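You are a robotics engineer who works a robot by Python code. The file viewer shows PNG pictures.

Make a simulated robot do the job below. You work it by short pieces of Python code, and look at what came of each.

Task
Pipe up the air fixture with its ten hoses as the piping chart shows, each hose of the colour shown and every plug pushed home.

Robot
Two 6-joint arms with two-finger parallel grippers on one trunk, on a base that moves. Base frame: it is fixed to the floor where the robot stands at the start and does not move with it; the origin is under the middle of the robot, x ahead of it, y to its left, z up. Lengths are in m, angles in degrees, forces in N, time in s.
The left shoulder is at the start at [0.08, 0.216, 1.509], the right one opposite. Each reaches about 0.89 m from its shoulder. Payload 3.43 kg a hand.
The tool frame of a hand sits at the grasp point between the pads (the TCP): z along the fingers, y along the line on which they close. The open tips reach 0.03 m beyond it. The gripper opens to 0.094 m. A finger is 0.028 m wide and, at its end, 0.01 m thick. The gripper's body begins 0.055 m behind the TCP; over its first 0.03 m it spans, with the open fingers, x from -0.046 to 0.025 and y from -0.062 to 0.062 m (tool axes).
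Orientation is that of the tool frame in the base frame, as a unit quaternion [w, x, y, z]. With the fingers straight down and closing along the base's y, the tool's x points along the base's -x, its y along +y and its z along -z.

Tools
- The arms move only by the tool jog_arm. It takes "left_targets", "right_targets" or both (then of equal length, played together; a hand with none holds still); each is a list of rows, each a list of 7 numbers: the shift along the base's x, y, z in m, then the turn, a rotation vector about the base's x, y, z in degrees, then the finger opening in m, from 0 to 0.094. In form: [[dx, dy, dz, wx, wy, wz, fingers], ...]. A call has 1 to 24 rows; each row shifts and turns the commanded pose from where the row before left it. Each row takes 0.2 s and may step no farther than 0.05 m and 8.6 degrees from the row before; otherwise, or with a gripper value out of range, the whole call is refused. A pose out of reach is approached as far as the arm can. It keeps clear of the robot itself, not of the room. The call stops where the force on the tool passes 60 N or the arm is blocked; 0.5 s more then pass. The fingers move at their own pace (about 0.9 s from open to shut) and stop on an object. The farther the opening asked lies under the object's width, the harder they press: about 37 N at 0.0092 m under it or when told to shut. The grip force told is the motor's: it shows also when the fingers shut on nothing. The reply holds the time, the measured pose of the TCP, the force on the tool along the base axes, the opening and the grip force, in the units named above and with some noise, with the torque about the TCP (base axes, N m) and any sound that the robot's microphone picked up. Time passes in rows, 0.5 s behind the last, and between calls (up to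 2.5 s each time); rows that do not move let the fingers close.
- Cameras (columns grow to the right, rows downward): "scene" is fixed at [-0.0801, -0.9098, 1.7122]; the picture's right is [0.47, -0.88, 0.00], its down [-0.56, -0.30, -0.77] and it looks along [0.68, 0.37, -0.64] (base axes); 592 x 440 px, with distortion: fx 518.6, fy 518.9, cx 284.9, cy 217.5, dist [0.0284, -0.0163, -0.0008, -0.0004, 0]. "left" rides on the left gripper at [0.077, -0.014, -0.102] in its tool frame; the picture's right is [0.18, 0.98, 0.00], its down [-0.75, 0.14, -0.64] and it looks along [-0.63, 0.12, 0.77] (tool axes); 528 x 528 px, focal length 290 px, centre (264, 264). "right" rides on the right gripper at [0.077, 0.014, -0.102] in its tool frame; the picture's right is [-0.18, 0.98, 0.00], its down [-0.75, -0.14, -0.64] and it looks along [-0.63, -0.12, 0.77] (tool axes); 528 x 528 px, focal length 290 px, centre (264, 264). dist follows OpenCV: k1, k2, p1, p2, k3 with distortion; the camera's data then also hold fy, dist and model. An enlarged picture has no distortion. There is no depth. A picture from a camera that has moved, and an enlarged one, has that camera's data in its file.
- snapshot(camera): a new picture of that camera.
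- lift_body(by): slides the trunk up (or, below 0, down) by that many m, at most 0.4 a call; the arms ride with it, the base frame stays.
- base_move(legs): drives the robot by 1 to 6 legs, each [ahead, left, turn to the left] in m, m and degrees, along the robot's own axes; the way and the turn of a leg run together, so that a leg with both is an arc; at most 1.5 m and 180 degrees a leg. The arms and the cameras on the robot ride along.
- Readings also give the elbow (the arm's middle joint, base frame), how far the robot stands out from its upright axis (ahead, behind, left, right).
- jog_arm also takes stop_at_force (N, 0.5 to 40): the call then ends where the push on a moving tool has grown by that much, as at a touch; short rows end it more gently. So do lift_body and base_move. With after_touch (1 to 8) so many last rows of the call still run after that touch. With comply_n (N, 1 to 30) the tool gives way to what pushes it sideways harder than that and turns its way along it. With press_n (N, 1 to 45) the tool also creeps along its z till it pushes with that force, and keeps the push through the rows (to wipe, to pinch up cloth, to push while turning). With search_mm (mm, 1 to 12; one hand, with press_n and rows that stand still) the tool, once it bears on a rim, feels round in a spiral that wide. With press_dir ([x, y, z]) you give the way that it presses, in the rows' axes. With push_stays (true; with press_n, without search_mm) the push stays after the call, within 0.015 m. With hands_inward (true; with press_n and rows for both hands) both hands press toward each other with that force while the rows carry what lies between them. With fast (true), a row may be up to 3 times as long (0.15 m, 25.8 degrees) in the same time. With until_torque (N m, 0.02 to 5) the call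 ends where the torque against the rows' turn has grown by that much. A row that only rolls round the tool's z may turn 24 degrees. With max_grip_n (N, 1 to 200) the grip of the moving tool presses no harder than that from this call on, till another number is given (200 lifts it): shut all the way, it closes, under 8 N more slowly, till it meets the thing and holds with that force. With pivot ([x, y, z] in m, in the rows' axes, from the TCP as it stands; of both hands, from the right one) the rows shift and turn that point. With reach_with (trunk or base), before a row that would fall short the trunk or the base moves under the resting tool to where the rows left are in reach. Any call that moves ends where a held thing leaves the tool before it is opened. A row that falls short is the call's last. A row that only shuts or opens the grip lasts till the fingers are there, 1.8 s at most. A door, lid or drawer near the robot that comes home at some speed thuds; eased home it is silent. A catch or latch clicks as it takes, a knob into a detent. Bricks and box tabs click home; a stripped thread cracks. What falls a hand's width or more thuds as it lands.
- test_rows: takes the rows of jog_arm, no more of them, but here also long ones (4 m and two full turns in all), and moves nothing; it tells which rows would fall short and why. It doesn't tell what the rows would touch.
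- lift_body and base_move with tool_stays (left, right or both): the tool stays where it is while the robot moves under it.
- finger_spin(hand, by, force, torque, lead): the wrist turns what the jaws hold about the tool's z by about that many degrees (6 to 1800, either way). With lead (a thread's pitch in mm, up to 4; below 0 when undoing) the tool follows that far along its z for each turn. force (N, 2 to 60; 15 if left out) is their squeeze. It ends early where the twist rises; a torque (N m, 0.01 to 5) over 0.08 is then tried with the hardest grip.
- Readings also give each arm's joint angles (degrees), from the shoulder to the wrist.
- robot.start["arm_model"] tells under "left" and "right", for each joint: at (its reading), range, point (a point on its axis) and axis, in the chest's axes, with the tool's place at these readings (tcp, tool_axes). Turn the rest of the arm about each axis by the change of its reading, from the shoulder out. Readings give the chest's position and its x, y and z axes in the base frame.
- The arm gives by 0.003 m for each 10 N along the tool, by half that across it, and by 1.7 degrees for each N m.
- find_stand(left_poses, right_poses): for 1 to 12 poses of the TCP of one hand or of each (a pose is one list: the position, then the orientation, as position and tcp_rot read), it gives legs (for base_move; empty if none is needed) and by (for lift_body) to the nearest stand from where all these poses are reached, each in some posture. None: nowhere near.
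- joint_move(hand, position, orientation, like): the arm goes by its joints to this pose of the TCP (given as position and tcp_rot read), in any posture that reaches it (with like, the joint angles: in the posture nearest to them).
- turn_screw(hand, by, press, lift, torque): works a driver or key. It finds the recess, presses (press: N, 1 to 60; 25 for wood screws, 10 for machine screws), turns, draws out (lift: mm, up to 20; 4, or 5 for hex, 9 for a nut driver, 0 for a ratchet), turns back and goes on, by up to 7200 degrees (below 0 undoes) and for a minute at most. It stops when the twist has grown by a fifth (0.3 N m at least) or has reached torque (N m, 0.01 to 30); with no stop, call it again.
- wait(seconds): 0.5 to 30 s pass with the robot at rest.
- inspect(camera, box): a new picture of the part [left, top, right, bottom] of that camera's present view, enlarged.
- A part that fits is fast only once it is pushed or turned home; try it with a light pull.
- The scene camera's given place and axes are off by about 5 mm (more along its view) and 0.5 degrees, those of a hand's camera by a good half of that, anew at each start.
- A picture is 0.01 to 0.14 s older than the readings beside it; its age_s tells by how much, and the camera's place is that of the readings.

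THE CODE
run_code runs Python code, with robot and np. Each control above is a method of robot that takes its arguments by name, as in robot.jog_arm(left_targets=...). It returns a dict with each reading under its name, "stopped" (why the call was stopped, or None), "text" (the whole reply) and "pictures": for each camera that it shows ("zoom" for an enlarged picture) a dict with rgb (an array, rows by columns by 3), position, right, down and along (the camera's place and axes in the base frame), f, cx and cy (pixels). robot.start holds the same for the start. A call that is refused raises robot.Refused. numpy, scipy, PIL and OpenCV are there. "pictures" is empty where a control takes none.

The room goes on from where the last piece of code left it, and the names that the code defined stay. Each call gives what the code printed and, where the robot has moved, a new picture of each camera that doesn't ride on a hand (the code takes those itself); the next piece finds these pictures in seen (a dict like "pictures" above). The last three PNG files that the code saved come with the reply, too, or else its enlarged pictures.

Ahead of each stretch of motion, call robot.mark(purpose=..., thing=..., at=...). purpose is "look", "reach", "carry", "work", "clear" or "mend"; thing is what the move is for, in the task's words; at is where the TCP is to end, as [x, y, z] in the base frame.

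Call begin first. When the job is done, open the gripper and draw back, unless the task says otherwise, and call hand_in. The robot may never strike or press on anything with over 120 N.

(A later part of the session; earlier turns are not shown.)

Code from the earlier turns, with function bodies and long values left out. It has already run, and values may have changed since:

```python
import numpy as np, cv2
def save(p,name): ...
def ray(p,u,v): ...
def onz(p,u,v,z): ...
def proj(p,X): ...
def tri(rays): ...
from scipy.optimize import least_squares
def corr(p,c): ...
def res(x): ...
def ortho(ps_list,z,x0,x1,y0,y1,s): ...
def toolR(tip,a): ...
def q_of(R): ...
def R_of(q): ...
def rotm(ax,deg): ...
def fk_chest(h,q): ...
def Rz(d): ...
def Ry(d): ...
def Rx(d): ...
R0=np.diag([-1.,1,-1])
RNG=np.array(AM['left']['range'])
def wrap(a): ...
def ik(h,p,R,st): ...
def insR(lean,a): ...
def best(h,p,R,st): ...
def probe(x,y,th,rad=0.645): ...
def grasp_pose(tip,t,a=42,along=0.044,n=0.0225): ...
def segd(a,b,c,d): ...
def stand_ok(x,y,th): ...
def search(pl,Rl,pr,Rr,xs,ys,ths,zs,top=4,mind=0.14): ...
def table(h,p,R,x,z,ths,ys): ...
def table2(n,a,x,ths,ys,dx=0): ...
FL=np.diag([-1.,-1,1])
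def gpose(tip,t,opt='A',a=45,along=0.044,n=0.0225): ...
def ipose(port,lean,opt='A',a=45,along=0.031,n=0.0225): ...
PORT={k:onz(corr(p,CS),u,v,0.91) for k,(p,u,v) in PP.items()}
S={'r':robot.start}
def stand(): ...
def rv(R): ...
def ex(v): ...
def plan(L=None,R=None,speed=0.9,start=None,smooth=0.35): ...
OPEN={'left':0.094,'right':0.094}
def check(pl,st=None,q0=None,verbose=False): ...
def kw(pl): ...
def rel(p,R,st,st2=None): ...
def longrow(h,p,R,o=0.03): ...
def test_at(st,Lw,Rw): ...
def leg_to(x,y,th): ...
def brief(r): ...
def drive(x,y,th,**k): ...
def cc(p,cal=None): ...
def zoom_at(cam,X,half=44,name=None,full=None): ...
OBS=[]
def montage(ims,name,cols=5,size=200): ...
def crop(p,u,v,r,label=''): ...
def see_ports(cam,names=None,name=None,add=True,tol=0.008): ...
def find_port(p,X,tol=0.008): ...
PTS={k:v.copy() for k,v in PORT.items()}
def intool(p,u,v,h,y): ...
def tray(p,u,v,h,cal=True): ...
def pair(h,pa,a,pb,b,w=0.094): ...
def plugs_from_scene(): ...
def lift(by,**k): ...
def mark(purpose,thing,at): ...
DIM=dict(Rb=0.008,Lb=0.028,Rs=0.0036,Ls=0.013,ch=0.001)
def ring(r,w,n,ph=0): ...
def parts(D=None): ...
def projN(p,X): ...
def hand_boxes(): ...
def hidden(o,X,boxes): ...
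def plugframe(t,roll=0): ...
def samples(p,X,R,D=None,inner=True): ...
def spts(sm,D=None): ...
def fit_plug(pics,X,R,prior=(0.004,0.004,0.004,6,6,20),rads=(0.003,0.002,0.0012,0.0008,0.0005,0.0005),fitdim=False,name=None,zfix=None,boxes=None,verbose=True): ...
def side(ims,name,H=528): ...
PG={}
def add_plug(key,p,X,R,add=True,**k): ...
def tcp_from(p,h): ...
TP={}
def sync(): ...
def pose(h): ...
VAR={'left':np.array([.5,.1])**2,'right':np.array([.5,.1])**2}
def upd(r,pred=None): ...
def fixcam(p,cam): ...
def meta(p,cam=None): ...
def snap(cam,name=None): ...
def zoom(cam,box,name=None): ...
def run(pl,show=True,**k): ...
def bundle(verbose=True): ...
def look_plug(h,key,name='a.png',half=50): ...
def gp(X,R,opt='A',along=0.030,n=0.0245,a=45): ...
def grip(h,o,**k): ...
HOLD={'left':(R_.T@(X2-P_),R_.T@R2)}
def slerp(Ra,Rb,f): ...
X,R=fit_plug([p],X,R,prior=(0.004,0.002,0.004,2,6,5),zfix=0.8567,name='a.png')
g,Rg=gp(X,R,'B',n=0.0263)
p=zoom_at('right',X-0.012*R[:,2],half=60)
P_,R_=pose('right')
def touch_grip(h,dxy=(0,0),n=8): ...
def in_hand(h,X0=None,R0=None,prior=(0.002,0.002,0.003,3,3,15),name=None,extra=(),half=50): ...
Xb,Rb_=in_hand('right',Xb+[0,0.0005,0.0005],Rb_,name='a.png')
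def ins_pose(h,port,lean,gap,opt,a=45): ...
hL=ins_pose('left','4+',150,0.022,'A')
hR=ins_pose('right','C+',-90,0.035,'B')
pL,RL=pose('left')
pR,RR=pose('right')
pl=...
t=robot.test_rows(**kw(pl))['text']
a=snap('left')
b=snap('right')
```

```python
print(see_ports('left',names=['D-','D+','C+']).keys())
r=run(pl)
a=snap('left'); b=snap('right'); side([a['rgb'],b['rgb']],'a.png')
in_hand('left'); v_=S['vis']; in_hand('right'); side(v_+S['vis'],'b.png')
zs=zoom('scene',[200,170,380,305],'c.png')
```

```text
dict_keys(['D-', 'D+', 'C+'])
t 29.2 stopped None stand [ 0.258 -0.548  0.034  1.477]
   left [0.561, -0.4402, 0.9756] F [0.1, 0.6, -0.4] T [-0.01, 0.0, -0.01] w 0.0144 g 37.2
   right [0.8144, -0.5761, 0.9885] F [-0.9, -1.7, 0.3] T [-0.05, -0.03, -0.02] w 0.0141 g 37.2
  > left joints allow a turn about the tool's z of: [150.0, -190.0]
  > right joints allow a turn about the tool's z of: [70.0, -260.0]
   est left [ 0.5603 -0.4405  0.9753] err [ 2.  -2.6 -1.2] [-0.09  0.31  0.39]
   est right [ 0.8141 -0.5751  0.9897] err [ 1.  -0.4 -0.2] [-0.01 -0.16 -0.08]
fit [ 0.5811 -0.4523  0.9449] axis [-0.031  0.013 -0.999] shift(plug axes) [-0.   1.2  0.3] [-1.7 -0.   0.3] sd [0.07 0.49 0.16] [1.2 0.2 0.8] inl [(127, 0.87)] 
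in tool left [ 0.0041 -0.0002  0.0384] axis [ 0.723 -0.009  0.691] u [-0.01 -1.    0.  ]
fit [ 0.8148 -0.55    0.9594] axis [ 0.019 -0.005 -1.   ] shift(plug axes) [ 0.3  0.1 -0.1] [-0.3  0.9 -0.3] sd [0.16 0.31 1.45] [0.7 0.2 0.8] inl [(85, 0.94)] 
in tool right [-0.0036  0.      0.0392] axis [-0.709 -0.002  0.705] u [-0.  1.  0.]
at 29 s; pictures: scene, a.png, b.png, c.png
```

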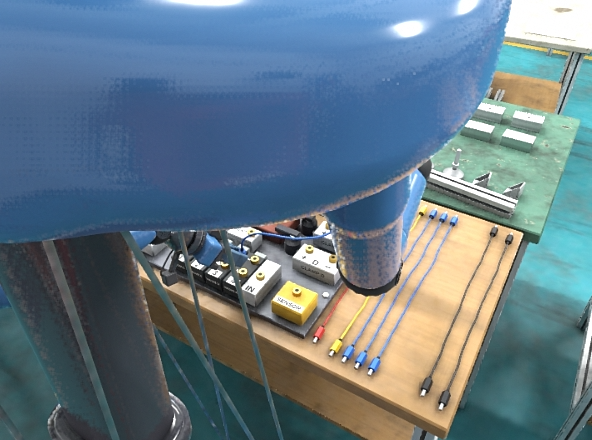

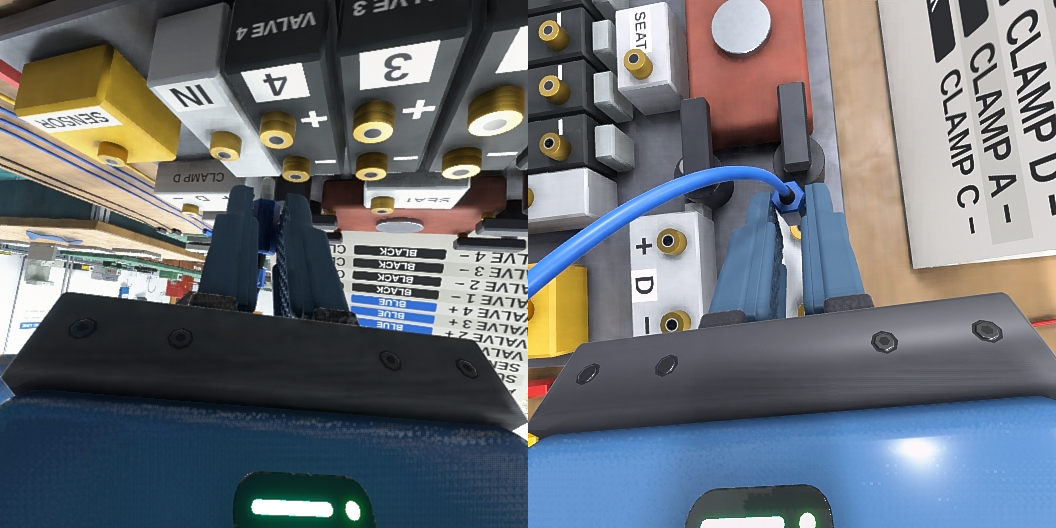

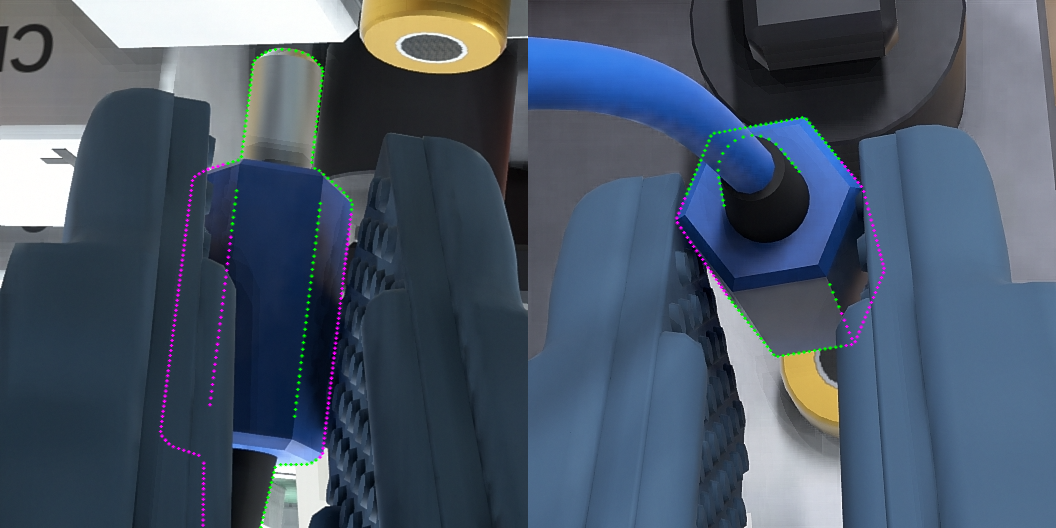

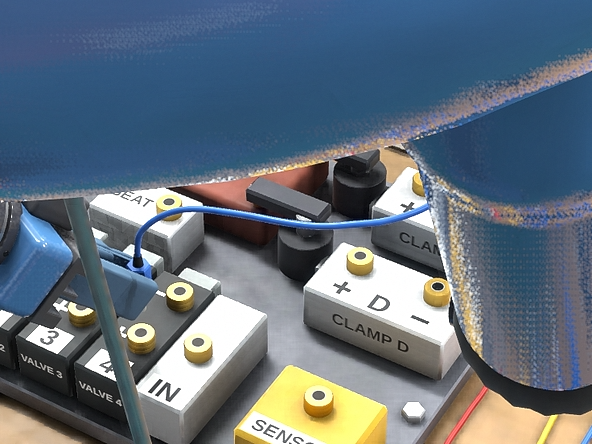

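```python
gl=see_ports('left',names=['4+','4-','3+','3-','IN','SEAT','2-','2+','SENSOR'],name='a.png'); gr=see_ports('right',names=['D+','D-','SEAT','4-','3-','2-'],name='b.png')
bundle(2)
def offs(got):
    for k,(p,u,v) in got.items(): print(k,((onz(cc(p),u,v,PORT[k][2])-PORT[k])*1e3).round(1)[:2],end='; ')
    print()
offs(gl); offs(gr)
```

```text
scene [ 1.4  4.2 -2.5] [ 0.16 -0.45 -0.12]
left [-0.4 -0.1  5.1] [-0.01 -0.19  0.26]
right [-0.4 -0.3  7.6] [-0.13 -0.04  0.05]
finger [ 0.0139 -0.0143  0.0295  0.0009] 4+ [ 0.5816 -0.45    0.9122] [0.5 0.4 0.5] plug z 0.8562
rms 1.17 worst [('C+', 'left', 10.1), ('D+', 'left', 3.3), ('D-', 'scene', 1.1), ('D-', 'left', 1.0), ('D+', 'scene', 0.9)]
SUPPLY [ 0.6066 -0.1974  0.9122] [0.6 0.6 0.5] 3
A+ [ 0.7367 -0.153   0.9122] [0.6 0.7 0.5] 2
A- [ 0.7338 -0.2129  0.9122] [0.6 0.7 0.5] 1
B+ [ 0.8347 -0.1581  0.9122] [0.8 0.8 0.5] 1
B- [ 0.8317 -0.2177  0.9122] [0.7 0.6 0.5] 2
1+ [ 0.589  -0.3064  0.9122] [0.5 0.5 0.5] 2
1- [ 0.6349 -0.3087  0.9122] [0.6 0.5 0.5] 1
2+ [ 0.5866 -0.3543  0.9122] [0.5 0.4 0.5] 2
2- [ 0.6326 -0.3566  0.9122] [0.5 0.4 0.5] 4
3+ [ 0.5841 -0.4022  0.9122] [0.5 0.5 0.5] 1
3- [ 0.6301 -0.4045  0.9122] [0.5 0.4 0.5] 4
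4+ [ 0.5816 -0.45    0.9122] [0.5 0.4 0.5] 2
4- [ 0.6277 -0.4524  0.9122] [0.5 0.4 0.5] 4
IN [ 0.5919 -0.4876  0.9122] [0.5 0.4 0.5] 2
SEAT [ 0.7036 -0.3982  0.9123] [0.4 0.4 0.5] 4
C+ [ 0.8151 -0.5493  0.9122] [0.5 0.4 0.5] 4
C- [ 0.8123 -0.6091  0.9123] [0.5 0.3 0.5] 4
D+ [ 0.7172 -0.544   0.9122] [0.4 0.3 0.5] 4
D- [ 0.7142 -0.6042  0.9122] [0.4 0.3 0.5] 4
SENSOR [ 0.5874 -0.5785  0.9122] [0.5 0.4 0.5] 2
4+ [-0. -1.]; 4- [ 0.  -1.1]; 3- [-0.1 -1.1]; IN [ 0.  -1.1]; SEAT [ 0.2 -1.2]; 2- [-0.1 -1.1]; SENSOR [ 0.1 -1.4]; 
D+ [0.7 0.3]; D- [0.7 0.2]; SEAT [0.7 0.6]; 4- [0.6 0.4]; 3- [0.6 0.5]; 2- [0.7 0.6];
at 29 s; pictures: a.png, b.png
```

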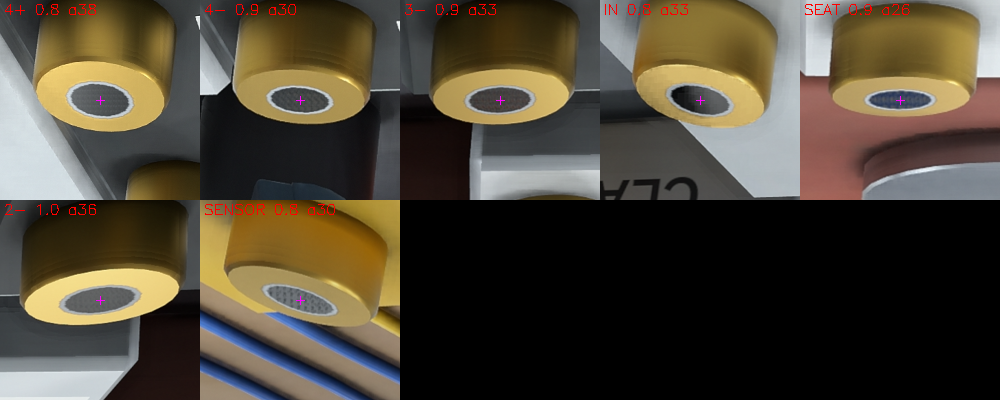

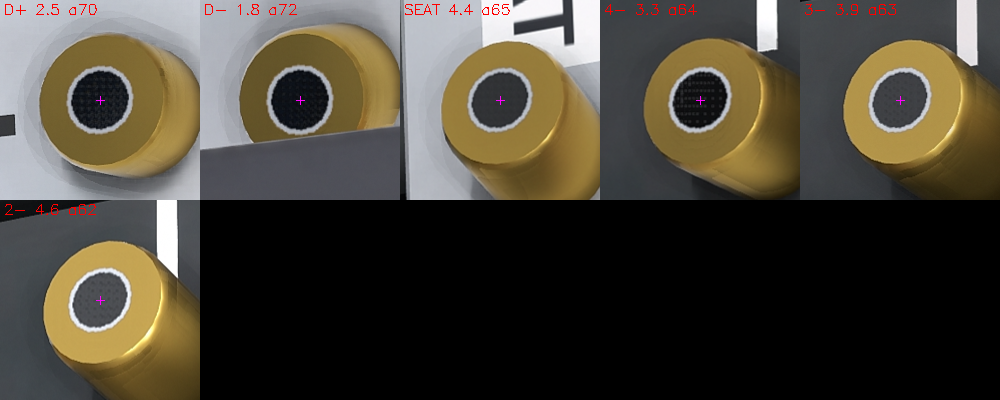

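```python
OBS[:]=[o for o in OBS if not(o[1].get('view')==('left',25.0))]
bundle(0)
def localize(h,names=None,add=False,tol=0.005,verbose=True,name=None):
    got=see_ports(h,names=names or [k for k in PORT if k not in USED],add=False,tol=tol,name=name)
    if not got: print(h,'no ports seen'); return None
    ks=list(got); P=np.array([PORT[k] for k in ks]); c=[cc(got[k][0]) for k in ks]; uv=np.array([got[k][1:] for k in ks]); p0,R0_=pose(h)
    def f(x):
        X=p0+(P-p0-x[:3])@ex(x[3:]); r=np.array([(projN(ci,Xi[None])[0]-u)/ci['f']*np.linalg.norm(Xi-ci['position'])/0.00025 for ci,Xi,u in zip(c,X,uv)]).ravel()
        return np.r_[np.sign(r)*np.sqrt(2*np.log1p(r*r/2)),x[:3]/np.array([0.0012,0.0012,0.0006]),x[3:]/np.radians(0.12)]
    s=least_squares(f,np.zeros(6),x_scale=1e-3); x=s.x; res_=np.linalg.norm(s.fun[:-6].reshape(-1,2),axis=1)
    if add:
        for k,e in zip(ks,res_):
            if e<2: OBS.append((k,)+got[k])
    TP[h]=(p0+x[:3],ex(x[3:])@R0_); VAR[h]=np.array([.25,.08])**2
    if verbose: print('localize',h,(x[:3]*1e3).round(1),np.degrees(x[3:]).round(2),dict(zip(ks,res_.round(1).tolist())))
    return x
USED=set()
localize('left'); localize('right')
HOLD['left']=(np.array([0.0035,-0.0002,0.0388]),HOLD['left'][1])
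in_hand('left',prior=(0.002,0.0005,0.002,1,2,15)); in_hand('right',prior=(0.002,0.002,0.0008,2,2,15))
p,R=ins_pose('left','4+',150,0.002,'A')
mark('work','blue hose plug into valve 4+',p-[0,0,0.0143])
r=run(plan(L=[(p+[0,0,0.008],R,0),(p,R,0,0.2)]))
localize('left'); X,R=in_hand('left',prior=(0.002,0.0005,0.002,1,2,15),name='a.png',half=60); print('tip-port',((X+R[:,2]*DIM['Ls']-PORT['4+'])*1e3).round(1))
```

```text
localize left [0.4 0.4 0.1] [ 0.03 -0.    0.03] {'2-': 0.1, '3+': 0.3, '3-': 0.1, '4+': 0.1, '4-': 0.1, 'IN': 0.1, 'SEAT': 0.2, 'SENSOR': 0.1}
localize right [-0.7 -0.3 -0.3] [-0.02  0.01  0.02] {'2-': 0.2, '3-': 0.1, '4-': 0.2, 'SEAT': 0.5, 'D+': 0.0, 'D-': 0.2}
fit [ 0.5822 -0.4523  0.9463] axis [-0.031  0.015 -0.999] shift(plug axes) [-0.  -0.1 -1.1] [-0. -0. -0.] sd [0.06 0.35 0.11] [0.8 0.2 0.9] inl [(119, 0.88)] 
in tool left [ 0.0027 -0.0002  0.0381] axis [ 0.723 -0.009  0.691] u [-0.01 -1.    0.  ]
fit [ 0.8142 -0.5517  0.9589] axis [ 0.019  0.001 -1.   ] shift(plug axes) [0.1 1.3 0.2] [ 0.4 -0.  -0.1] sd [0.12 0.17 0.72] [0.4 0.2 0.8] inl [(86, 0.93)] 
in tool right [-0.0047  0.0001  0.0384] axis [-0.705 -0.003  0.709] u [-0.  1.  0.]
t 30.0 stopped None stand [ 0.258 -0.549  0.034  1.477]
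   left [0.5606, -0.4369, 0.9555] F [0.5, 0.1, -0.7] T [-0.04, 0.01, 0.02] w 0.0144 g 37.2
   right [0.8134, -0.5765, 0.989] F [-0.8, -0.1, -0.2] T [0.0, -0.01, -0.02] w 0.0141 g 37.6
  > left joints allow a turn about the tool's z of: [150.0, -190.0]
   est left [ 0.5597 -0.4375  0.955 ] err [ 0.2  0.1 -0.1] [ 0.14 -0.03 -0.23]
localize left [ 0.4  0.4 -0.2] [ 0.11  0.01 -0.07] {'2+': 0.6, '2-': 0.5, '3+': 0.4, '3-': 0.4, 'IN': 1.2}
fit [ 0.5825 -0.4499  0.9265] axis [ 0.008  0.002 -1.   ] shift(plug axes) [-0.  -0.1 -0. ] [ 0.4 -0.1 -0. ] sd [0.07 0.41 0.14] [0.9 0.3 1.1] inl [(108, 0.83)] 
in tool left [ 0.0026 -0.0001  0.0382] axis [ 0.718 -0.007  0.696] u [-0.01 -1.    0.  ]
tip-port [0.8 0.6 1.7]
at 30 s; pictures: scene, a.png
```

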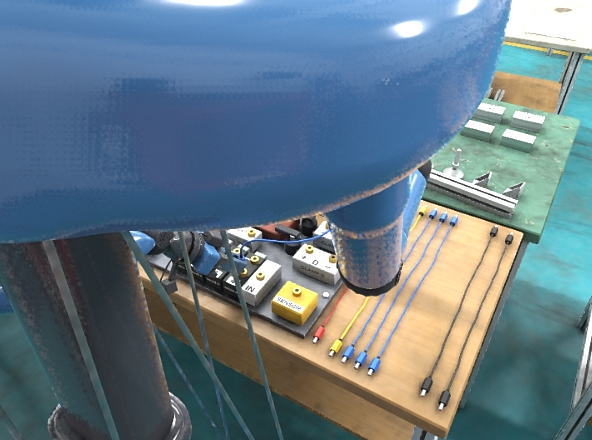

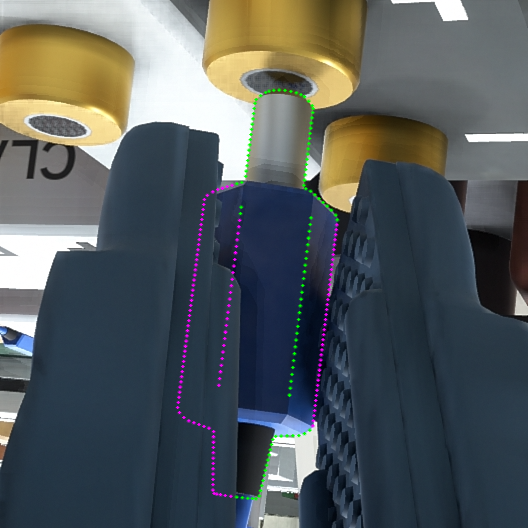

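```python
p,R=pose('left')
r=run(plan(L=[(p+[-0.0007,-0.0005,-0.001],R,0)]),show=False)
def press(h,n=18,search=3,rows=3):
    oth='left' if h=='right' else 'right'; b={oth:pose(oth)+(0.1,)}
    k=dict(press_n=n,press_dir=[0,0,-1]); 
    if search: k['search_mm']=search
    r=upd(robot.jog_arm(**{h+'_targets':[[0,0,0,0,0,0,0.0]]*rows},**k),b); brief(r); return r
z0=pose('left')[0]
r=press('left'); print((pose('left')[0]-z0)*1e3)
X,R=in_hand('left',prior=(0.002,0.0005,0.002,2,2,15),name='a.png',half=60); print('front-port',((X-PORT['4+'])*1e3).round(1))
```

```text
t 34.2 stopped stopped in row 3 (left hand): it sank and bears again, or is held from two sides; the commanded pose is now the measured one stand [ 0.259 -0.549  0.034  1.477]
   left [0.5591, -0.4364, 0.943] F [-1.4, -0.9, 2.1] T [0.03, 0.11, -0.06] w 0.0144 g 36.7
   right [0.8138, -0.5765, 0.9889] F [-0.4, 0.0, -1.0] T [-0.01, 0.0, 0.01] w 0.014 g 37.0
  > left joints allow a turn about the tool's z of: [150.0, -200.0]
  > the left tool went since the first touch: [-0.0016, 0.0005, -0.0064]
  > stopped in row 3 (left hand): it sank and bears again, or is held from two sides; the commanded pose is now the measured one
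[ -0.68470084   0.88306962 -11.88126591]
fit [ 0.5826 -0.4502  0.913 ] axis [ 0.053 -0.028 -0.998] shift(plug axes) [0.1 0.2 2.1] [-0.7  0.4  0.1] sd [0.1  0.42 0.17] [1.4 0.4 1.2] inl [(83, 0.72)] 
in tool left [ 0.0042 -0.0003  0.0395] axis [ 0.726 -0.015  0.687] u [-0.02 -1.   -0.  ]
front-port [0.9 0.3 0.5]
at 34 s; pictures: scene, a.png
```

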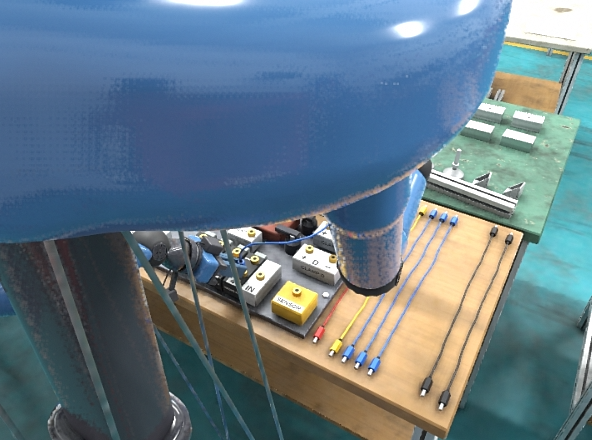

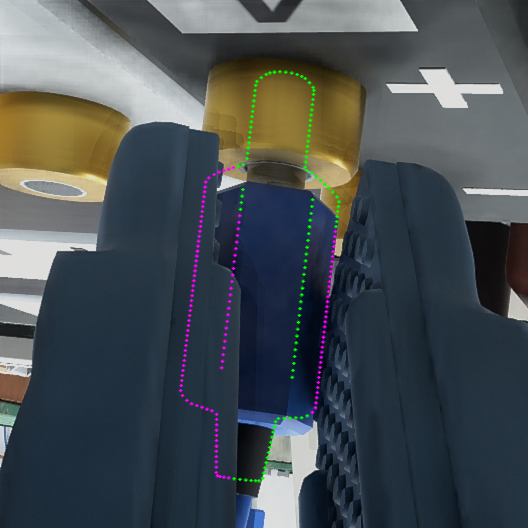

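```python
HOLD['left']=(np.array([0.0026,-0.0001,0.0382]),HOLD['left'][1])
USED.add('4+'); localize('left')
P_,R_=pose('left'); X=P_+R_@HOLD['left'][0]; print(((X-PORT['4+'])*1e3).round(1))
p=zoom_at('left',PORT['4+'],half=25); im=p['rgb'].copy(); c=cc(p)
for r_ in(0.0042,0.009):
    for u,v in projN(c,PORT['4+']+ring(r_,0,30)): cv2.circle(im,(int(u),int(v)),1,(0,255,0),-1)
zs=zoom_at('scene',PORT['4+']+[0,0,0.01],half=25)
side([im,zs['rgb']],'a.png'); print(r['text'])
```

```text
localize left [-0.4 -0.5  0.6] [ 0.01 -0.    0.01] {'2+': 0.4, '2-': 0.1, '3+': 0.6}
[ 0.6 -0.1  3.1]
time_s: 34.2
left_position: [0.5591, -0.4364, 0.943]
left_tcp_rot: [0.411, 0.234, 0.875, -0.1]
left_contact_force: [-1.4, -0.9, 2.1]
left_mean force: [-0.85, 1.35, 8.02]
left_wrist_torque: [0.03, 0.11, -0.06]
left_width: 0.0144
left_grasp_force: 36.7
left_joint angles: [-18.3, -41.7, 0.0, 118.6, 17.1, -28.4, -23.1]
left_elbow: [0.1367, -0.2692, 1.1834]
right_position: [0.8138, -0.5765, 0.9889]
right_tcp_rot: [-0.262, 0.651, 0.656, 0.277]
right_contact_force: [-0.4, 0.0, -1.0]
right_mean force: [-0.01, 0.24, -0.2]
right_wrist_torque: [-0.01, 0.0, 0.01]
right_width: 0.014
right_grasp_force: 37.0
right_joint angles: [-5.4, 19.4, 0.0, 74.9, 44.5, -88.2, 95.9]
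right_elbow: [0.4937, -0.7488, 1.1486]
left joints allow a turn about the tool's z of: [150.0, -200.0]
the left tool went since the first touch: [-0.0016, 0.0005, -0.0064]
trunk travel left (down, up): [-0.809, 0.031]
robot x, y, heading: [0.2567, -0.5496, 0.0]
stands out: [0.604, 0.401, 0.353, 0.361]
chest position: [0.2588, -0.5488, 1.4766]
chest axes: [[1.0, 0.0006, -0.0004], [-0.0006, 1.0, -0.0001], [0.0004, 0.0001, 1.0]]
stopped in row 3 (left hand): it sank and bears again, or is held from two sides; the commanded pose is now the measured one
at 34 s; pictures: a.png
```

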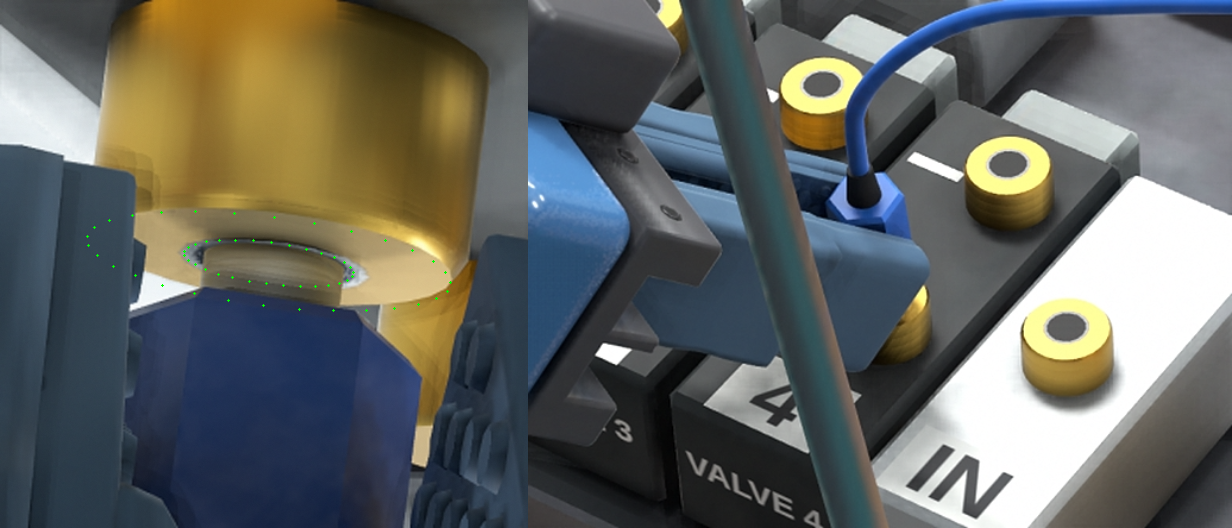

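```python
z0=pose('left')[0]
r=press('left',n=30,search=0,rows=4); print((pose('left')[0]-z0)*1e3); print([l for l in r['text'].split('\n') if 'mean' in l or 'sound' in l])
localize('left')
P_,R_=pose('left'); X=P_+R_@HOLD['left'][0]; print(((X-PORT['4+'])*1e3).round(1))
p=zoom_at('left',PORT['4+']+[0,0,0.01],half=50,name='a.png')
```

```text
t 35.2 stopped None stand [ 0.255 -0.549  0.04   1.478]
   left [0.5581, -0.4387, 0.938] F [-2.9, 3.3, 22.3] T [-0.19, -0.34, 0.01] w 0.0145 g 36.8
   right [0.8126, -0.5752, 0.9902] F [-0.2, -0.2, 0.2] T [-0.02, 0.02, -0.02] w 0.014 g 37.0
  > left joints allow a turn about the tool's z of: [150.0, -200.0]
  > heard: snap
[ 0.57929141 -0.36249992 -4.60213299]
['left_mean force: [-3.24, 1.84, 16.18]', 'right_mean force: [-0.14, -0.1, -0.09]']
localize left [-0.1 -0.3 -0.1] [-0.  0. -0.] {'3+': 0.1}
[ 1.8 -1.  -0.7]
at 36 s; pictures: scene, a.png
```

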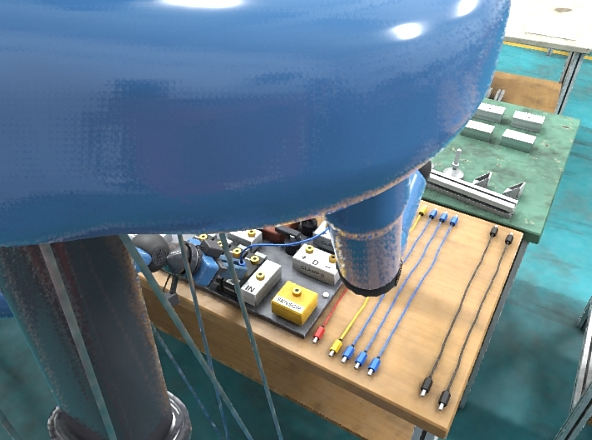

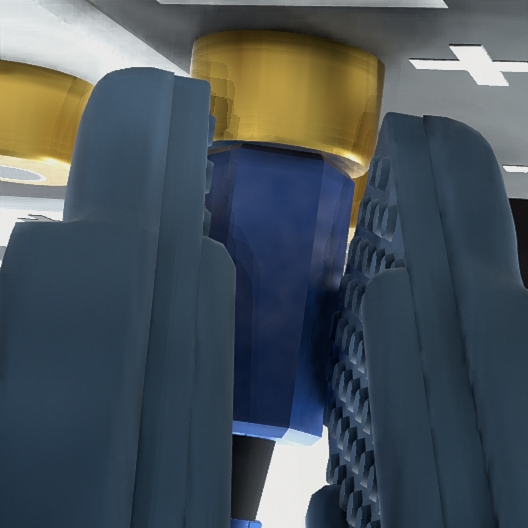

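```python
localize('right')
p,R=ins_pose('right','C+',-90,0.002,'B')
mark('work','blue hose plug into clamp C+',p-[0,0,0.0143])
r=run(plan(R=[(p+[0,0,0.01],R,0),(p,R,0,0.25)]))
localize('right'); X,R=in_hand('right',prior=(0.002,0.002,0.0005,1,1,15),name='a.png',half=60); print('tip-port',((X+R[:,2]*DIM['Ls']-PORT['C+'])*1e3).round(1))
a=snap('left'); b=snap('right'); side([a['rgb'],b['rgb']],'b.png')
```

```text
localize right [-2.1 -0.1  0.2] [-0.01  0.04  0.05] {'2-': 0.2, '3-': 0.0, '4-': 0.1, 'SEAT': 0.1, 'D+': 0.1, 'D-': 0.1}
t 37.2 stopped None stand [ 0.254 -0.549  0.034  1.478]
   left [0.5582, -0.4388, 0.9379] F [-2.2, 2.3, 20.4] T [-0.18, -0.35, 0.0] w 0.0144 g 37.0
   right [0.8162, -0.5734, 0.9564] F [-0.1, -0.4, 0.3] T [-0.02, 0.02, 0.02] w 0.014 g 37.3
  > right joints allow a turn about the tool's z of: [80.0, -260.0]
   est right [ 0.8156 -0.5732  0.9572] err [ 0.6  0.2 -0.2] [ 0.02 -0.05  0.02]
localize right [ 0.6  0.3 -0.2] [-0.01 -0.02  0.01] {'SEAT': 0.1, 'D+': 0.2}
fit [ 0.8164 -0.5492  0.9264] axis [-0. -0. -1.] shift(plug axes) [-0. -0.  0.] [-0.  -0.1  0.3] sd [0.13 0.14 0.48] [0.3 0.3 1.1] inl [(69, 0.97)] 
in tool right [-0.0047  0.0001  0.0384] axis [-0.705 -0.004  0.709] u [-0.01  1.    0.  ]
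tip-port [1.2 0.4 1.6]
at 37 s; pictures: scene, a.png, b.png
```

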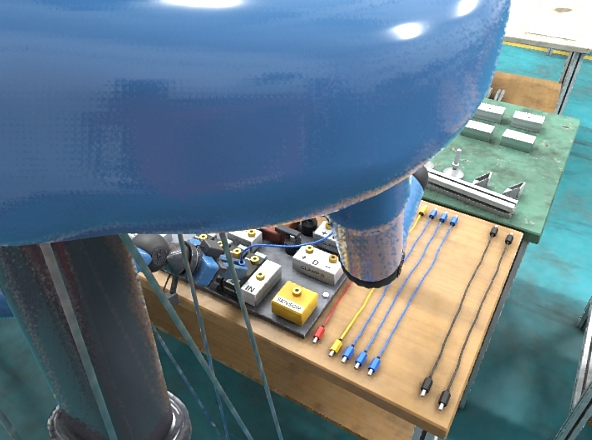

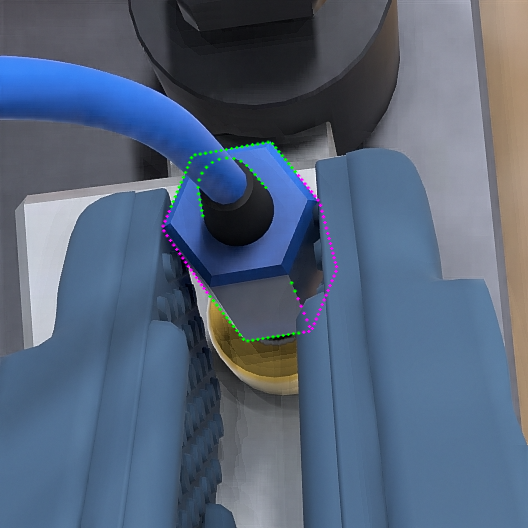

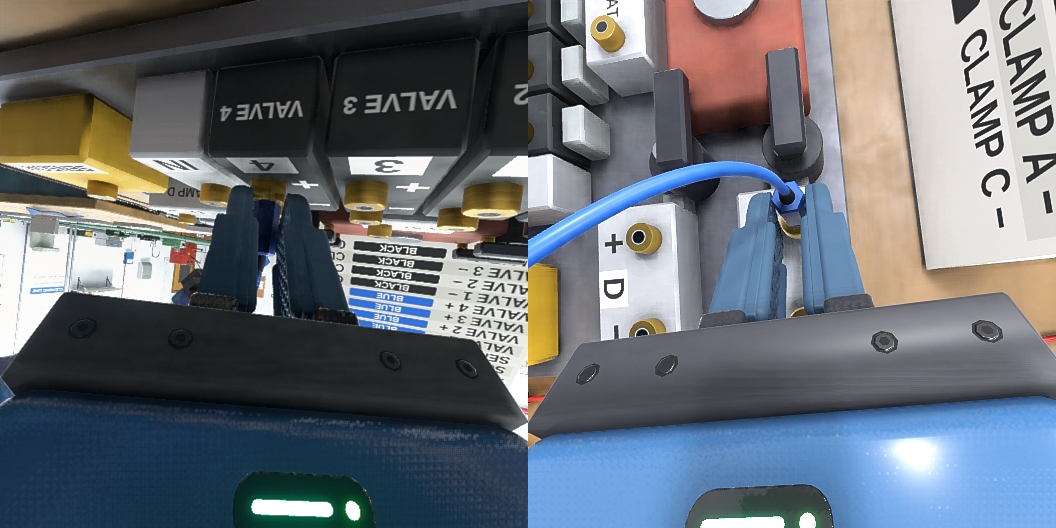

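```python
p,R=pose('right')
r=run(plan(R=[(p+[-0.0011,-0.0004,-0.001],R,0)]),show=False)
z0=pose('right')[0]
r=press('right',n=30,search=3,rows=3); print((pose('right')[0]-z0)*1e3); print([l for l in r['text'].split('\n') if 'mean' in l or 'sound' in l])
P_,R_=pose('right'); X=P_+R_@HOLD['right'][0]; print(((X-PORT['C+'])*1e3).round(1))
p=zoom_at('right',PORT['C+']+[0,0,0.01],half=50); q=zoom_at('left',PORT['C+']+[0,0,0.01],half=44); side([p['rgb'],q['rgb']],'a.png')
```

```text
t 42.4 stopped stopped in row 3 (right hand): it sank and bears again, or is held from two sides; the commanded pose is now the measured one stand [ 0.254 -0.552  0.034  1.477]
   left [0.5583, -0.4388, 0.9379] F [-2.4, 0.7, 2.2] T [-0.04, 0.12, -0.11] w 0.0144 g 37.1
   right [0.8173, -0.577, 0.9389] F [-4.6, -0.7, 3.5] T [-0.02, 0.15, 0.13] w 0.014 g 37.0
  > right joints allow a turn about the tool's z of: [90.0, -250.0]
  > the right tool went since the first touch: [0.0009, -0.0028, -0.0129]
  > heard: snap
  > stopped in row 3 (right hand): it sank and bears again, or is held from two sides; the commanded pose is now the measured one
[  2.25582049  -3.38078265 -16.38847335]
['left_mean force: [0.21, 2.35, 20.21]', 'right_mean force: [-1.13, -0.87, 13.29]']
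[1.8 1.1 0.7]
at 42 s; pictures: scene, a.png
```

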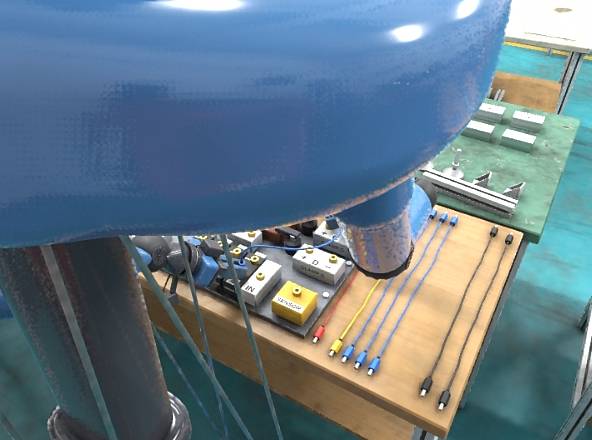

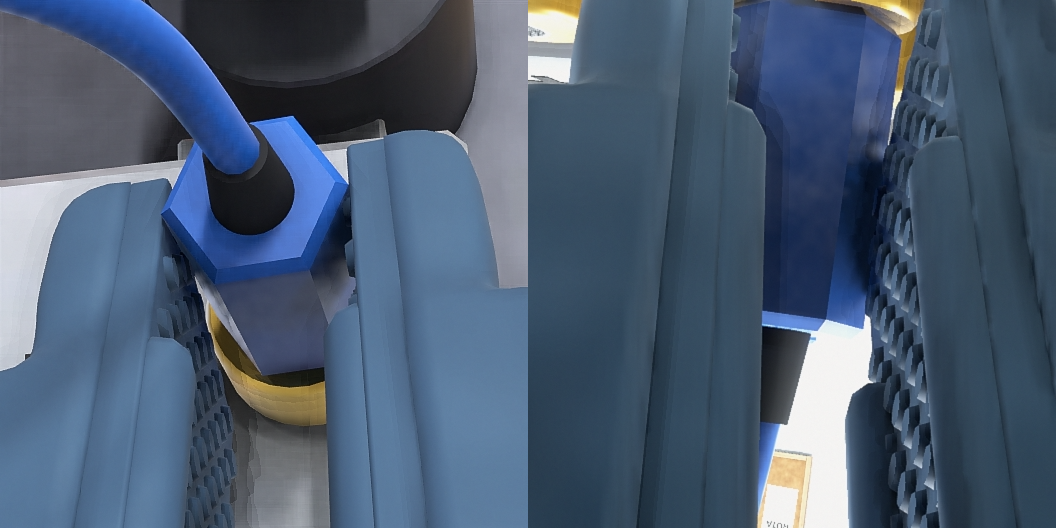

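```python
mark('work','blue hose, light pull',pose('left')[0]+[0,0,0.003])
r=upd(robot.jog_arm(left_targets=[[0,0,0.0035,0,0,0,0]],right_targets=[[0,0,0.0035,0,0,0,0]])); brief(r)
USED.add('C+')
```

```text
t 42.9 stopped None stand [ 0.257 -0.551  0.04   1.477]
   left [0.5586, -0.4388, 0.9382] F [-3.5, -1.5, -3.8] T [0.03, 0.24, -0.07] w 0.0144 g 37.0
   right [0.8173, -0.5768, 0.9391] F [-2.6, -1.0, -4.1] T [-0.19, 0.06, 0.03] w 0.014 g 37.4
  > left joints allow a turn about the tool's z of: [150.0, -200.0]
  > right joints allow a turn about the tool's z of: [90.0, -250.0]
at 43 s; pictures: scene
```

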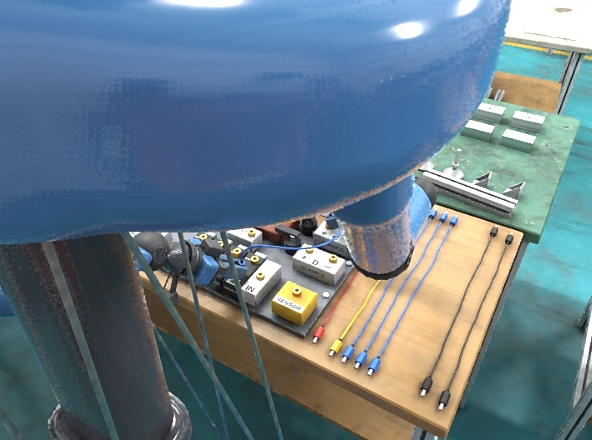

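```python
def release(hs,o=0.028):
    b={x:pose(x)+(3.,) for x in TP}
    r=upd(robot.jog_arm(**{h+'_targets':[[0,0,0,0,0,0,o]] for h in hs}),b)
    for h in hs: OPEN[h]=o
    return r
pL,RL=pose('left'); pR,RR=pose('right')
eL=pL-0.025*RL[:,2]+[0,0,0.085]; eR=pR-0.03*RR[:,2]+[0,-0.07,0.075]
mark('clear','blue hose',eL)
release(['left','right'])
pL,RL=pose('left'); pR,RR=pose('right')
Rn=toolR(PG['k1n'][1][:,2]*[1,1,0],45); Rf=toolR(PG['k1f'][1][:,2]*[1,1,0],45)@FL
pl=plan(L=[(pL-0.03*RL[:,2],RL,0.028,0.5),(eL+[0.02,0,0],slerp(RL,Rn,0.15),0.028)],R=[(pR-0.03*RR[:,2],RR,0.028,0.5),(eR,slerp(RR,Rf,0.1),0.028)])
check(pl); t=robot.test_rows(**kw(pl))['text']; print(t)
if 'every row' in t:
    r=run(pl)
    a=snap('left'); b=snap('right'); side([a['rgb'],b['rgb']],'a.png'); zs=zoom('scene',[200,190,380,325],'b.png')
```

```text
left 4 rows; margins [25, 22, 19, 12, 6] max jump 16 end q [-17. -38.   0. 141.   8. -66. -10.]
right 4 rows; margins [30, 29, 24, 18, 12] max jump 7 end q [   6.   22.    0.   79.   47. -103.   83.]
arm gap [0.29, 0.31, 0.33, 0.34, 0.35]
every row is in reach
t 46.4 stopped None stand [ 0.257 -0.551  0.034  1.477]
   left [0.5647, -0.429, 1.0406] F [0.0, -0.4, 0.6] T [0.0, -0.01, 0.01] w 0.0285 g 0.1
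   right [0.818, -0.6709, 1.0341] F [0.6, 0.7, 0.4] T [0.02, 0.01, 0.04] w 0.0282 g 0.1
  > left joints allow a turn about the tool's z of: [160.0, -180.0]
  > right joints allow a turn about the tool's z of: [80.0, -250.0]
   est left [ 0.5641 -0.429   1.0402] err [2.  0.4 2.3] [-0.02 -0.73  0.02]
   est right [ 0.8181 -0.6704  1.0341] err [0.3 0.2 1.1] [-0.18  0.03 -0.03]
at 46 s; pictures: scene, a.png, b.png
```

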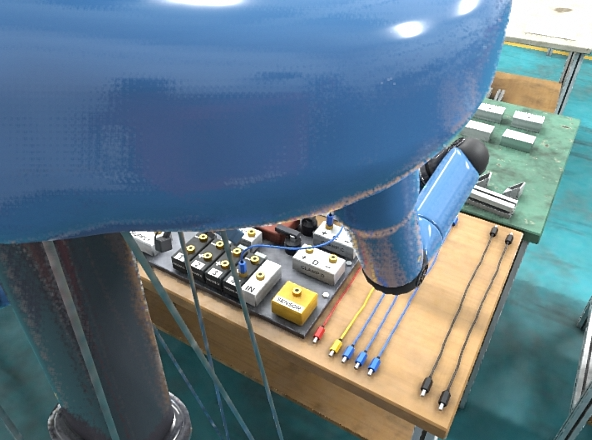

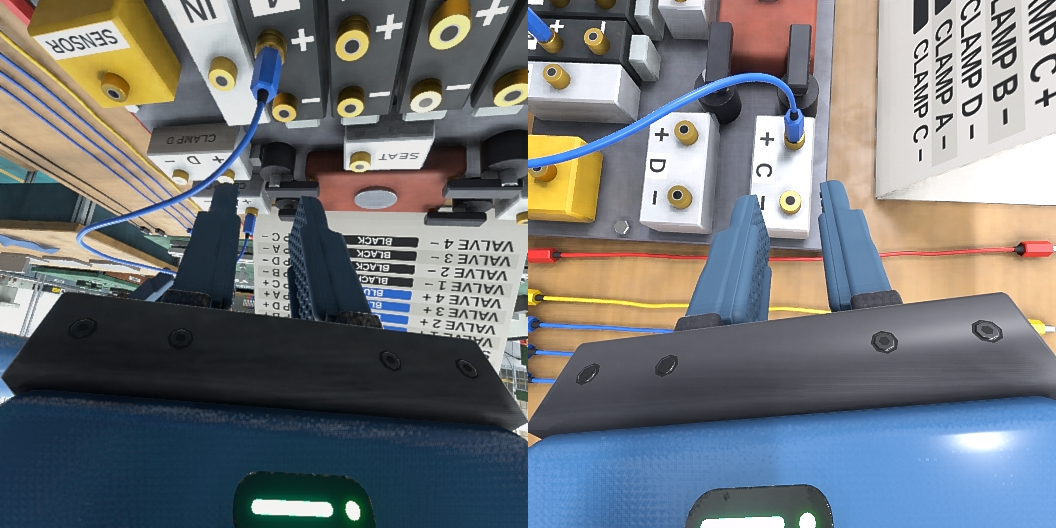

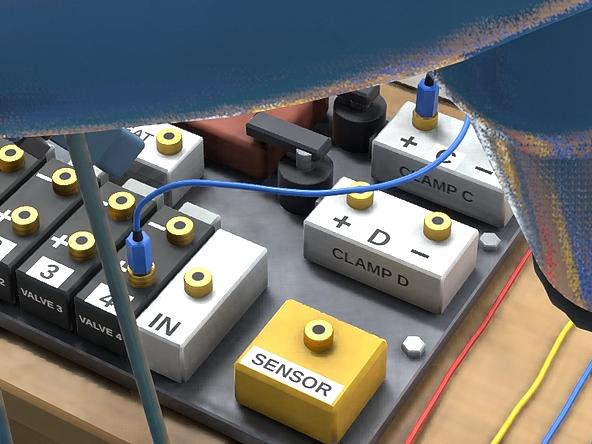

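```python
from scipy.interpolate import CubicSpline
obs2=[(cc(a),[(262,105),(250,135),(225,165),(190,193),(150,212),(110,222),(85,232),(79,243),(95,258),(130,266),(170,272)]),
(cc(b),[(265,95),(250,80),(225,77),(180,88),(130,115),(80,140),(30,157),(0,162),(0,12)]),
(cc(zs),[(137,215),(150,195),(190,184),(250,188),(320,194),(380,187),(430,166),(460,138),(470,118)])]
A_=PORT['4+']+[0,0,0.0355];B_=PORT['C+']+[0,0,0.0355]
def curve(x): 
    K=np.vstack([A_,x.reshape(-1,3),B_]); return CubicSpline(np.linspace(0,1,len(K)),K,bc_type=((1,[0,0,0.467]),(1,[0,0,-0.467])))(np.linspace(0,1,400))
def f(x):
    C=curve(x); o=[]
    for c,pts in obs2:
        uv=projN(c,C); o+=[np.linalg.norm(uv-p,axis=1).min()/c['f']*np.linalg.norm(C[200]-c['position'])/0.001 for p in pts]
    return np.r_[o,(np.linalg.norm(np.diff(C,axis=0),axis=1)[::10]*399-0.467)/0.03]
s_=np.linspace(0,1,8)[1:-1,None]; x0=A_+(B_-A_)*s_+np.sin(np.pi*s_)**0.7*np.array([-0.03,-0.08,0.14])
s=least_squares(f,x0.ravel(),x_scale=0.01,diff_step=1e-3); print(curve(s.x)[::40].round(3),s.cost)
```

```text
[[ 0.582 -0.45   0.948]
 [ 0.583 -0.471  0.99 ]
 [ 0.586 -0.514  1.01 ]
 [ 0.595 -0.562  1.017]
 [ 0.615 -0.605  1.025]
 [ 0.655 -0.628  1.028]
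 [ 0.702 -0.626  1.025]
 [ 0.741 -0.605  1.02 ]
 [ 0.78  -0.582  1.015]
 [ 0.808 -0.56   0.992]] 243.60562749707034
at 46 s; pictures: none, as the robot has not moved
```

```python
HOSES=[curve(s.x)[::8]]
for uv in[(65,292),(477,339),(2,378),(527,428)]:
    o,d=tray(a,*uv,'left'); print(uv,(o+d*(0.025-o[0])/d[0]).round(3))
def bRz(a): c,s=np.cos(a),np.sin(a); z=np.zeros_like(a); return np.stack([np.stack([c,-s,z],-1),np.stack([s,c,z],-1),np.stack([z,z,z+1],-1)],-2)
def bRy(a): c,s=np.cos(a),np.sin(a); z=np.zeros_like(a); return np.stack([np.stack([c,z,s],-1),np.stack([z,z+1,z],-1),np.stack([-s,z,c],-1)],-2)
def fkb(h,Q,st):
    s=1 if h=='left' else -1; Q=np.radians(Q); B=Rz(st[2]); Sh=np.array([st[0],st[1],st[3]])+B@np.array([.0797,.2156*s,0])
    R1=B@bRz(s*Q[:,0])@bRy(-Q[:,1]); el=Sh+R1@np.array([.0371,0,-.3624]); R2=R1@bRy(-Q[:,3]); wr=el+R2@np.array([-.037,0,-.3176])
    R=R2@bRz(s*Q[:,4])@bRy(-Q[:,5])@bRz(s*Q[:,6])@R0
    return wr+0.205*R[:,:,2],R,el,wr,Sh
def spheres(h,P,R,el,wr,Sh):
    s=1 if h=='left' else -1
    T=np.array([[0,.014,.02],[0,-.014,.02],[0,.016,-.02],[0,-.016,-.02],[-.01,.025,-.08],[-.01,-.025,-.08],[0,0,-.135],[.083,-.015*s,-.11],[.055,-.01*s,-.135]]); r=[.016,.016,.018,.018,.038,.038,.045,.023,.015]
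    C=P[:,None]+np.einsum('nij,kj->nki',R,T)
    A_=np.stack([wr,wr*.7+el*.3,wr*.35+el*.65,el,el*.65+Sh*.35],1)
    return np.concatenate([C,A_],1),np.array(r+[.048,.043,.043,.05,.055])
BOX=[([0.46,-0.98,0.7],[2.0,1.5,0.85]),([0.53,-0.63,0.85],[0.87,-0.12,0.913]),([0.90,-0.60,0.85],[1.1,-0.15,0.95]),([0.935,-0.60,0.85],[1.06,-0.15,1.03]),([0.97,-0.60,0.85],[1.04,-0.15,1.11]),
     ([0.55,-0.09,0.85],[0.9,0.12,0.92]),([0.80,0.13,0.85],[1.01,0.38,0.95]),([1.13,-1.0,0.85],[1.6,1.0,0.90])]
def sdf_box(C,lo,hi):
    lo=np.array(lo);hi=np.array(hi); q=np.abs(C-(lo+hi)/2)-(hi-lo)/2; return np.linalg.norm(np.maximum(q,0),axis=-1)+np.minimum(q.max(-1),0)
def clear(h,Q,st,other=None):
    P,R,el,wr,Sh=fkb(h,Q,st); C,r=spheres(h,P,R,el,wr,Sh)
    hard=np.min([sdf_box(C,*b) for b in BOX],0)-r
    Hs=np.vstack(HOSES); soft=np.sqrt(((C[:,:,None]-Hs[None,None])**2).sum(-1)).min(-1)-r
    col=np.array([st[0],st[1]])+Rz(st[2])[:2,:2]@np.array([-0.03,0]); trunk=np.linalg.norm(C[:,:12,:2]-col,axis=-1)-r[:12]-0.09
    oth=np.ones(C.shape[:2])
    if other is not None: oth=(np.sqrt(((C[:,:,None]-other[0][:,None])**2).sum(-1))-other[1]).min(-1)-r
    return P,R,hard,soft,trunk,oth,(C,r)
def qof(h,p,R,st,ref):
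    s=ik(h,p,R,st); return min(s,key=lambda t:np.abs(t[0]-ref).sum()+(1e3 if t[1]<-3 else 0))[0]
NS=25
def optpath(h,a,b,st=None,ref=None,other=None,via=None,wsoft=1.0,mg=5,zmin=None):
    st=st or stand(); q0=qof(h,*a,st,np.array(ref if ref is not None else S['r'][h+'_joint angles'])); q1=qof(h,*b,st,q0); K=4; tk=np.linspace(0,1,K+2); ts=np.linspace(0,1,NS); J=[0,1,3,4,5,6]
    Bm=CubicSpline(tk,np.eye(K+2),bc_type='natural')(ts); ramp=np.minimum(1,np.minimum(ts,1-ts)*5)[:,None]
    def Qs(x):
        Kn=q0+(q1-q0)*tk[:,None]; Kn[1:-1,J]+=x.reshape(K,6); return Bm@Kn
    def f(x):
        Q=Qs(x); P,R,hard,soft,trunk,oth,_=clear(h,Q,st,other); m=np.minimum(Q-RNG[:,0],RNG[:,1]-Q)[:,J]; m[:,2]=np.minimum(m[:,2],Q[:,3]-24)
        dP=np.diff(P,axis=0)/0.05; dR=np.diff(R,axis=0).reshape(NS-1,9)/0.21
        o=[dP.ravel(),dR.ravel(),3*np.diff(dP,axis=0).ravel(),3*np.diff(dR,axis=0).ravel(),np.diff(Q,axis=0).ravel()/25,np.maximum(0,mg*ramp-m).ravel()/1.5,
           (ramp*np.maximum(0,0.03*ramp-hard)).ravel()/0.004,(ramp*np.maximum(0,0.02*ramp-soft)).ravel()/0.012*wsoft,(ramp*np.maximum(0,0.02-trunk)).ravel()/0.01,(ramp*np.maximum(0,0.045-oth)).ravel()/0.006]
        if via is not None: o+=[(P[int(t*(NS-1))]-np.array(v))/w for t,v,w in via]
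        return np.concatenate(o)
    s=least_squares(f,np.zeros(K*6),x_scale=10,max_nfev=40); Q=Qs(s.x); P,R,hard,soft,trunk,oth,sp=clear(h,Q,st,other)
    print(h,'clear: hard %.3f soft %.3f trunk %.3f other %.3f'%(hard[3:-3].min(),soft.min(),trunk.min(),oth.min()),'mid',P[4:-1:4].round(2).tolist())
    P[0],P[-1]=a[0],b[0]; R[0],R[-1]=a[1],b[1]
    return [(p,r) for p,r in zip(P,R)],sp,Q
def wp(path,o0,o1,slow=0.6):
    n=len(path)-1; return [(p,R,o0+(o1-o0)*(i+1)/n,(0.95 if i<n-2 else slow)) for i,(p,R) in enumerate(path[1:])]
def still(h,st=None,ps=None):
    st=st or stand(); q=qof(h,*(ps or pose(h)),st,np.array(S['r'][h+'_joint angles'])); return clear(h,np.tile(q,(NS,1)),st)[-1]
def front(key): R=PG[key][1]; X=PTS[key]+0.012*R[:,2]; X[2]=0.8567; return X,R
stP=(0.32,-0.575,-15,1.385)
g,Rg=gp(*front('k1n'),n=0.0255); gf,Rgf=gp(*front('k1f'),'B',n=0.0255)
print(best('left',g,Rg,stP),best('right',gf-[0.04,0,0],Rgf,stP))
tl=rel(g+[0,0,0.035],Rg,stP); tr=rel(np.array([0.88,-1.14,1.03]),Rz(-10)@Rgf,stP); print(tl[0],tr[0])
pr_,spr,_=optpath('right',pose('right'),tr); pl_,spl,_=optpath('left',pose('left'),tl,other=spr)
pl=plan(L=wp(pl_,0.028,0.028),R=wp(pr_,0.028,0.028)); check(pl); print(robot.test_rows(**kw(pl))['text'])
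```

```text
(65, 292) [ 0.025 -0.046 -0.057]
(477, 339) [ 0.025  0.047 -0.057]
(2, 378) [ 0.025 -0.046 -0.076]
(527, 428) [ 0.025  0.044 -0.077]
12.633285856560462 36.21983662243637
[ 0.56042466 -0.78335401  1.0091    ] [ 0.94429159 -0.95109706  1.1219    ]
right clear: hard 0.108 soft 0.062 trunk 0.327 other 1.000 mid [[0.84, -0.72, 1.04], [0.86, -0.77, 1.06], [0.89, -0.81, 1.07], [0.91, -0.86, 1.09], [0.93, -0.91, 1.1]]
left clear: hard 0.032 soft 0.005 trunk 0.107 other 0.010 mid [[0.62, -0.47, 1.01], [0.65, -0.51, 0.99], [0.67, -0.64, 0.99], [0.65, -0.74, 1.01], [0.63, -0.75, 1.0]]
left 16 rows; margins [6, 10, 15, 20, 25, 22, 19, 16, 14, 13, 12, 11, 10, 10, 9, 7, 6] max jump 8 end q [ -49.   35.    0.   53.   41. -109.   67.]
right 16 rows; margins [12, 11, 10, 10, 10, 11, 13, 14, 16, 18, 21, 24, 28, 32, 36, 39, 42] max jump 8 end q [ 22.  27.   0.  88.  18. -73. -23.]
arm gap [0.35, 0.34, 0.34, 0.34, 0.34, 0.32, 0.3, 0.26, 0.22, 0.19, 0.17, 0.16, 0.17, 0.18, 0.18, 0.17, 0.15]
every row is in reach
at 46 s; pictures: scene
```

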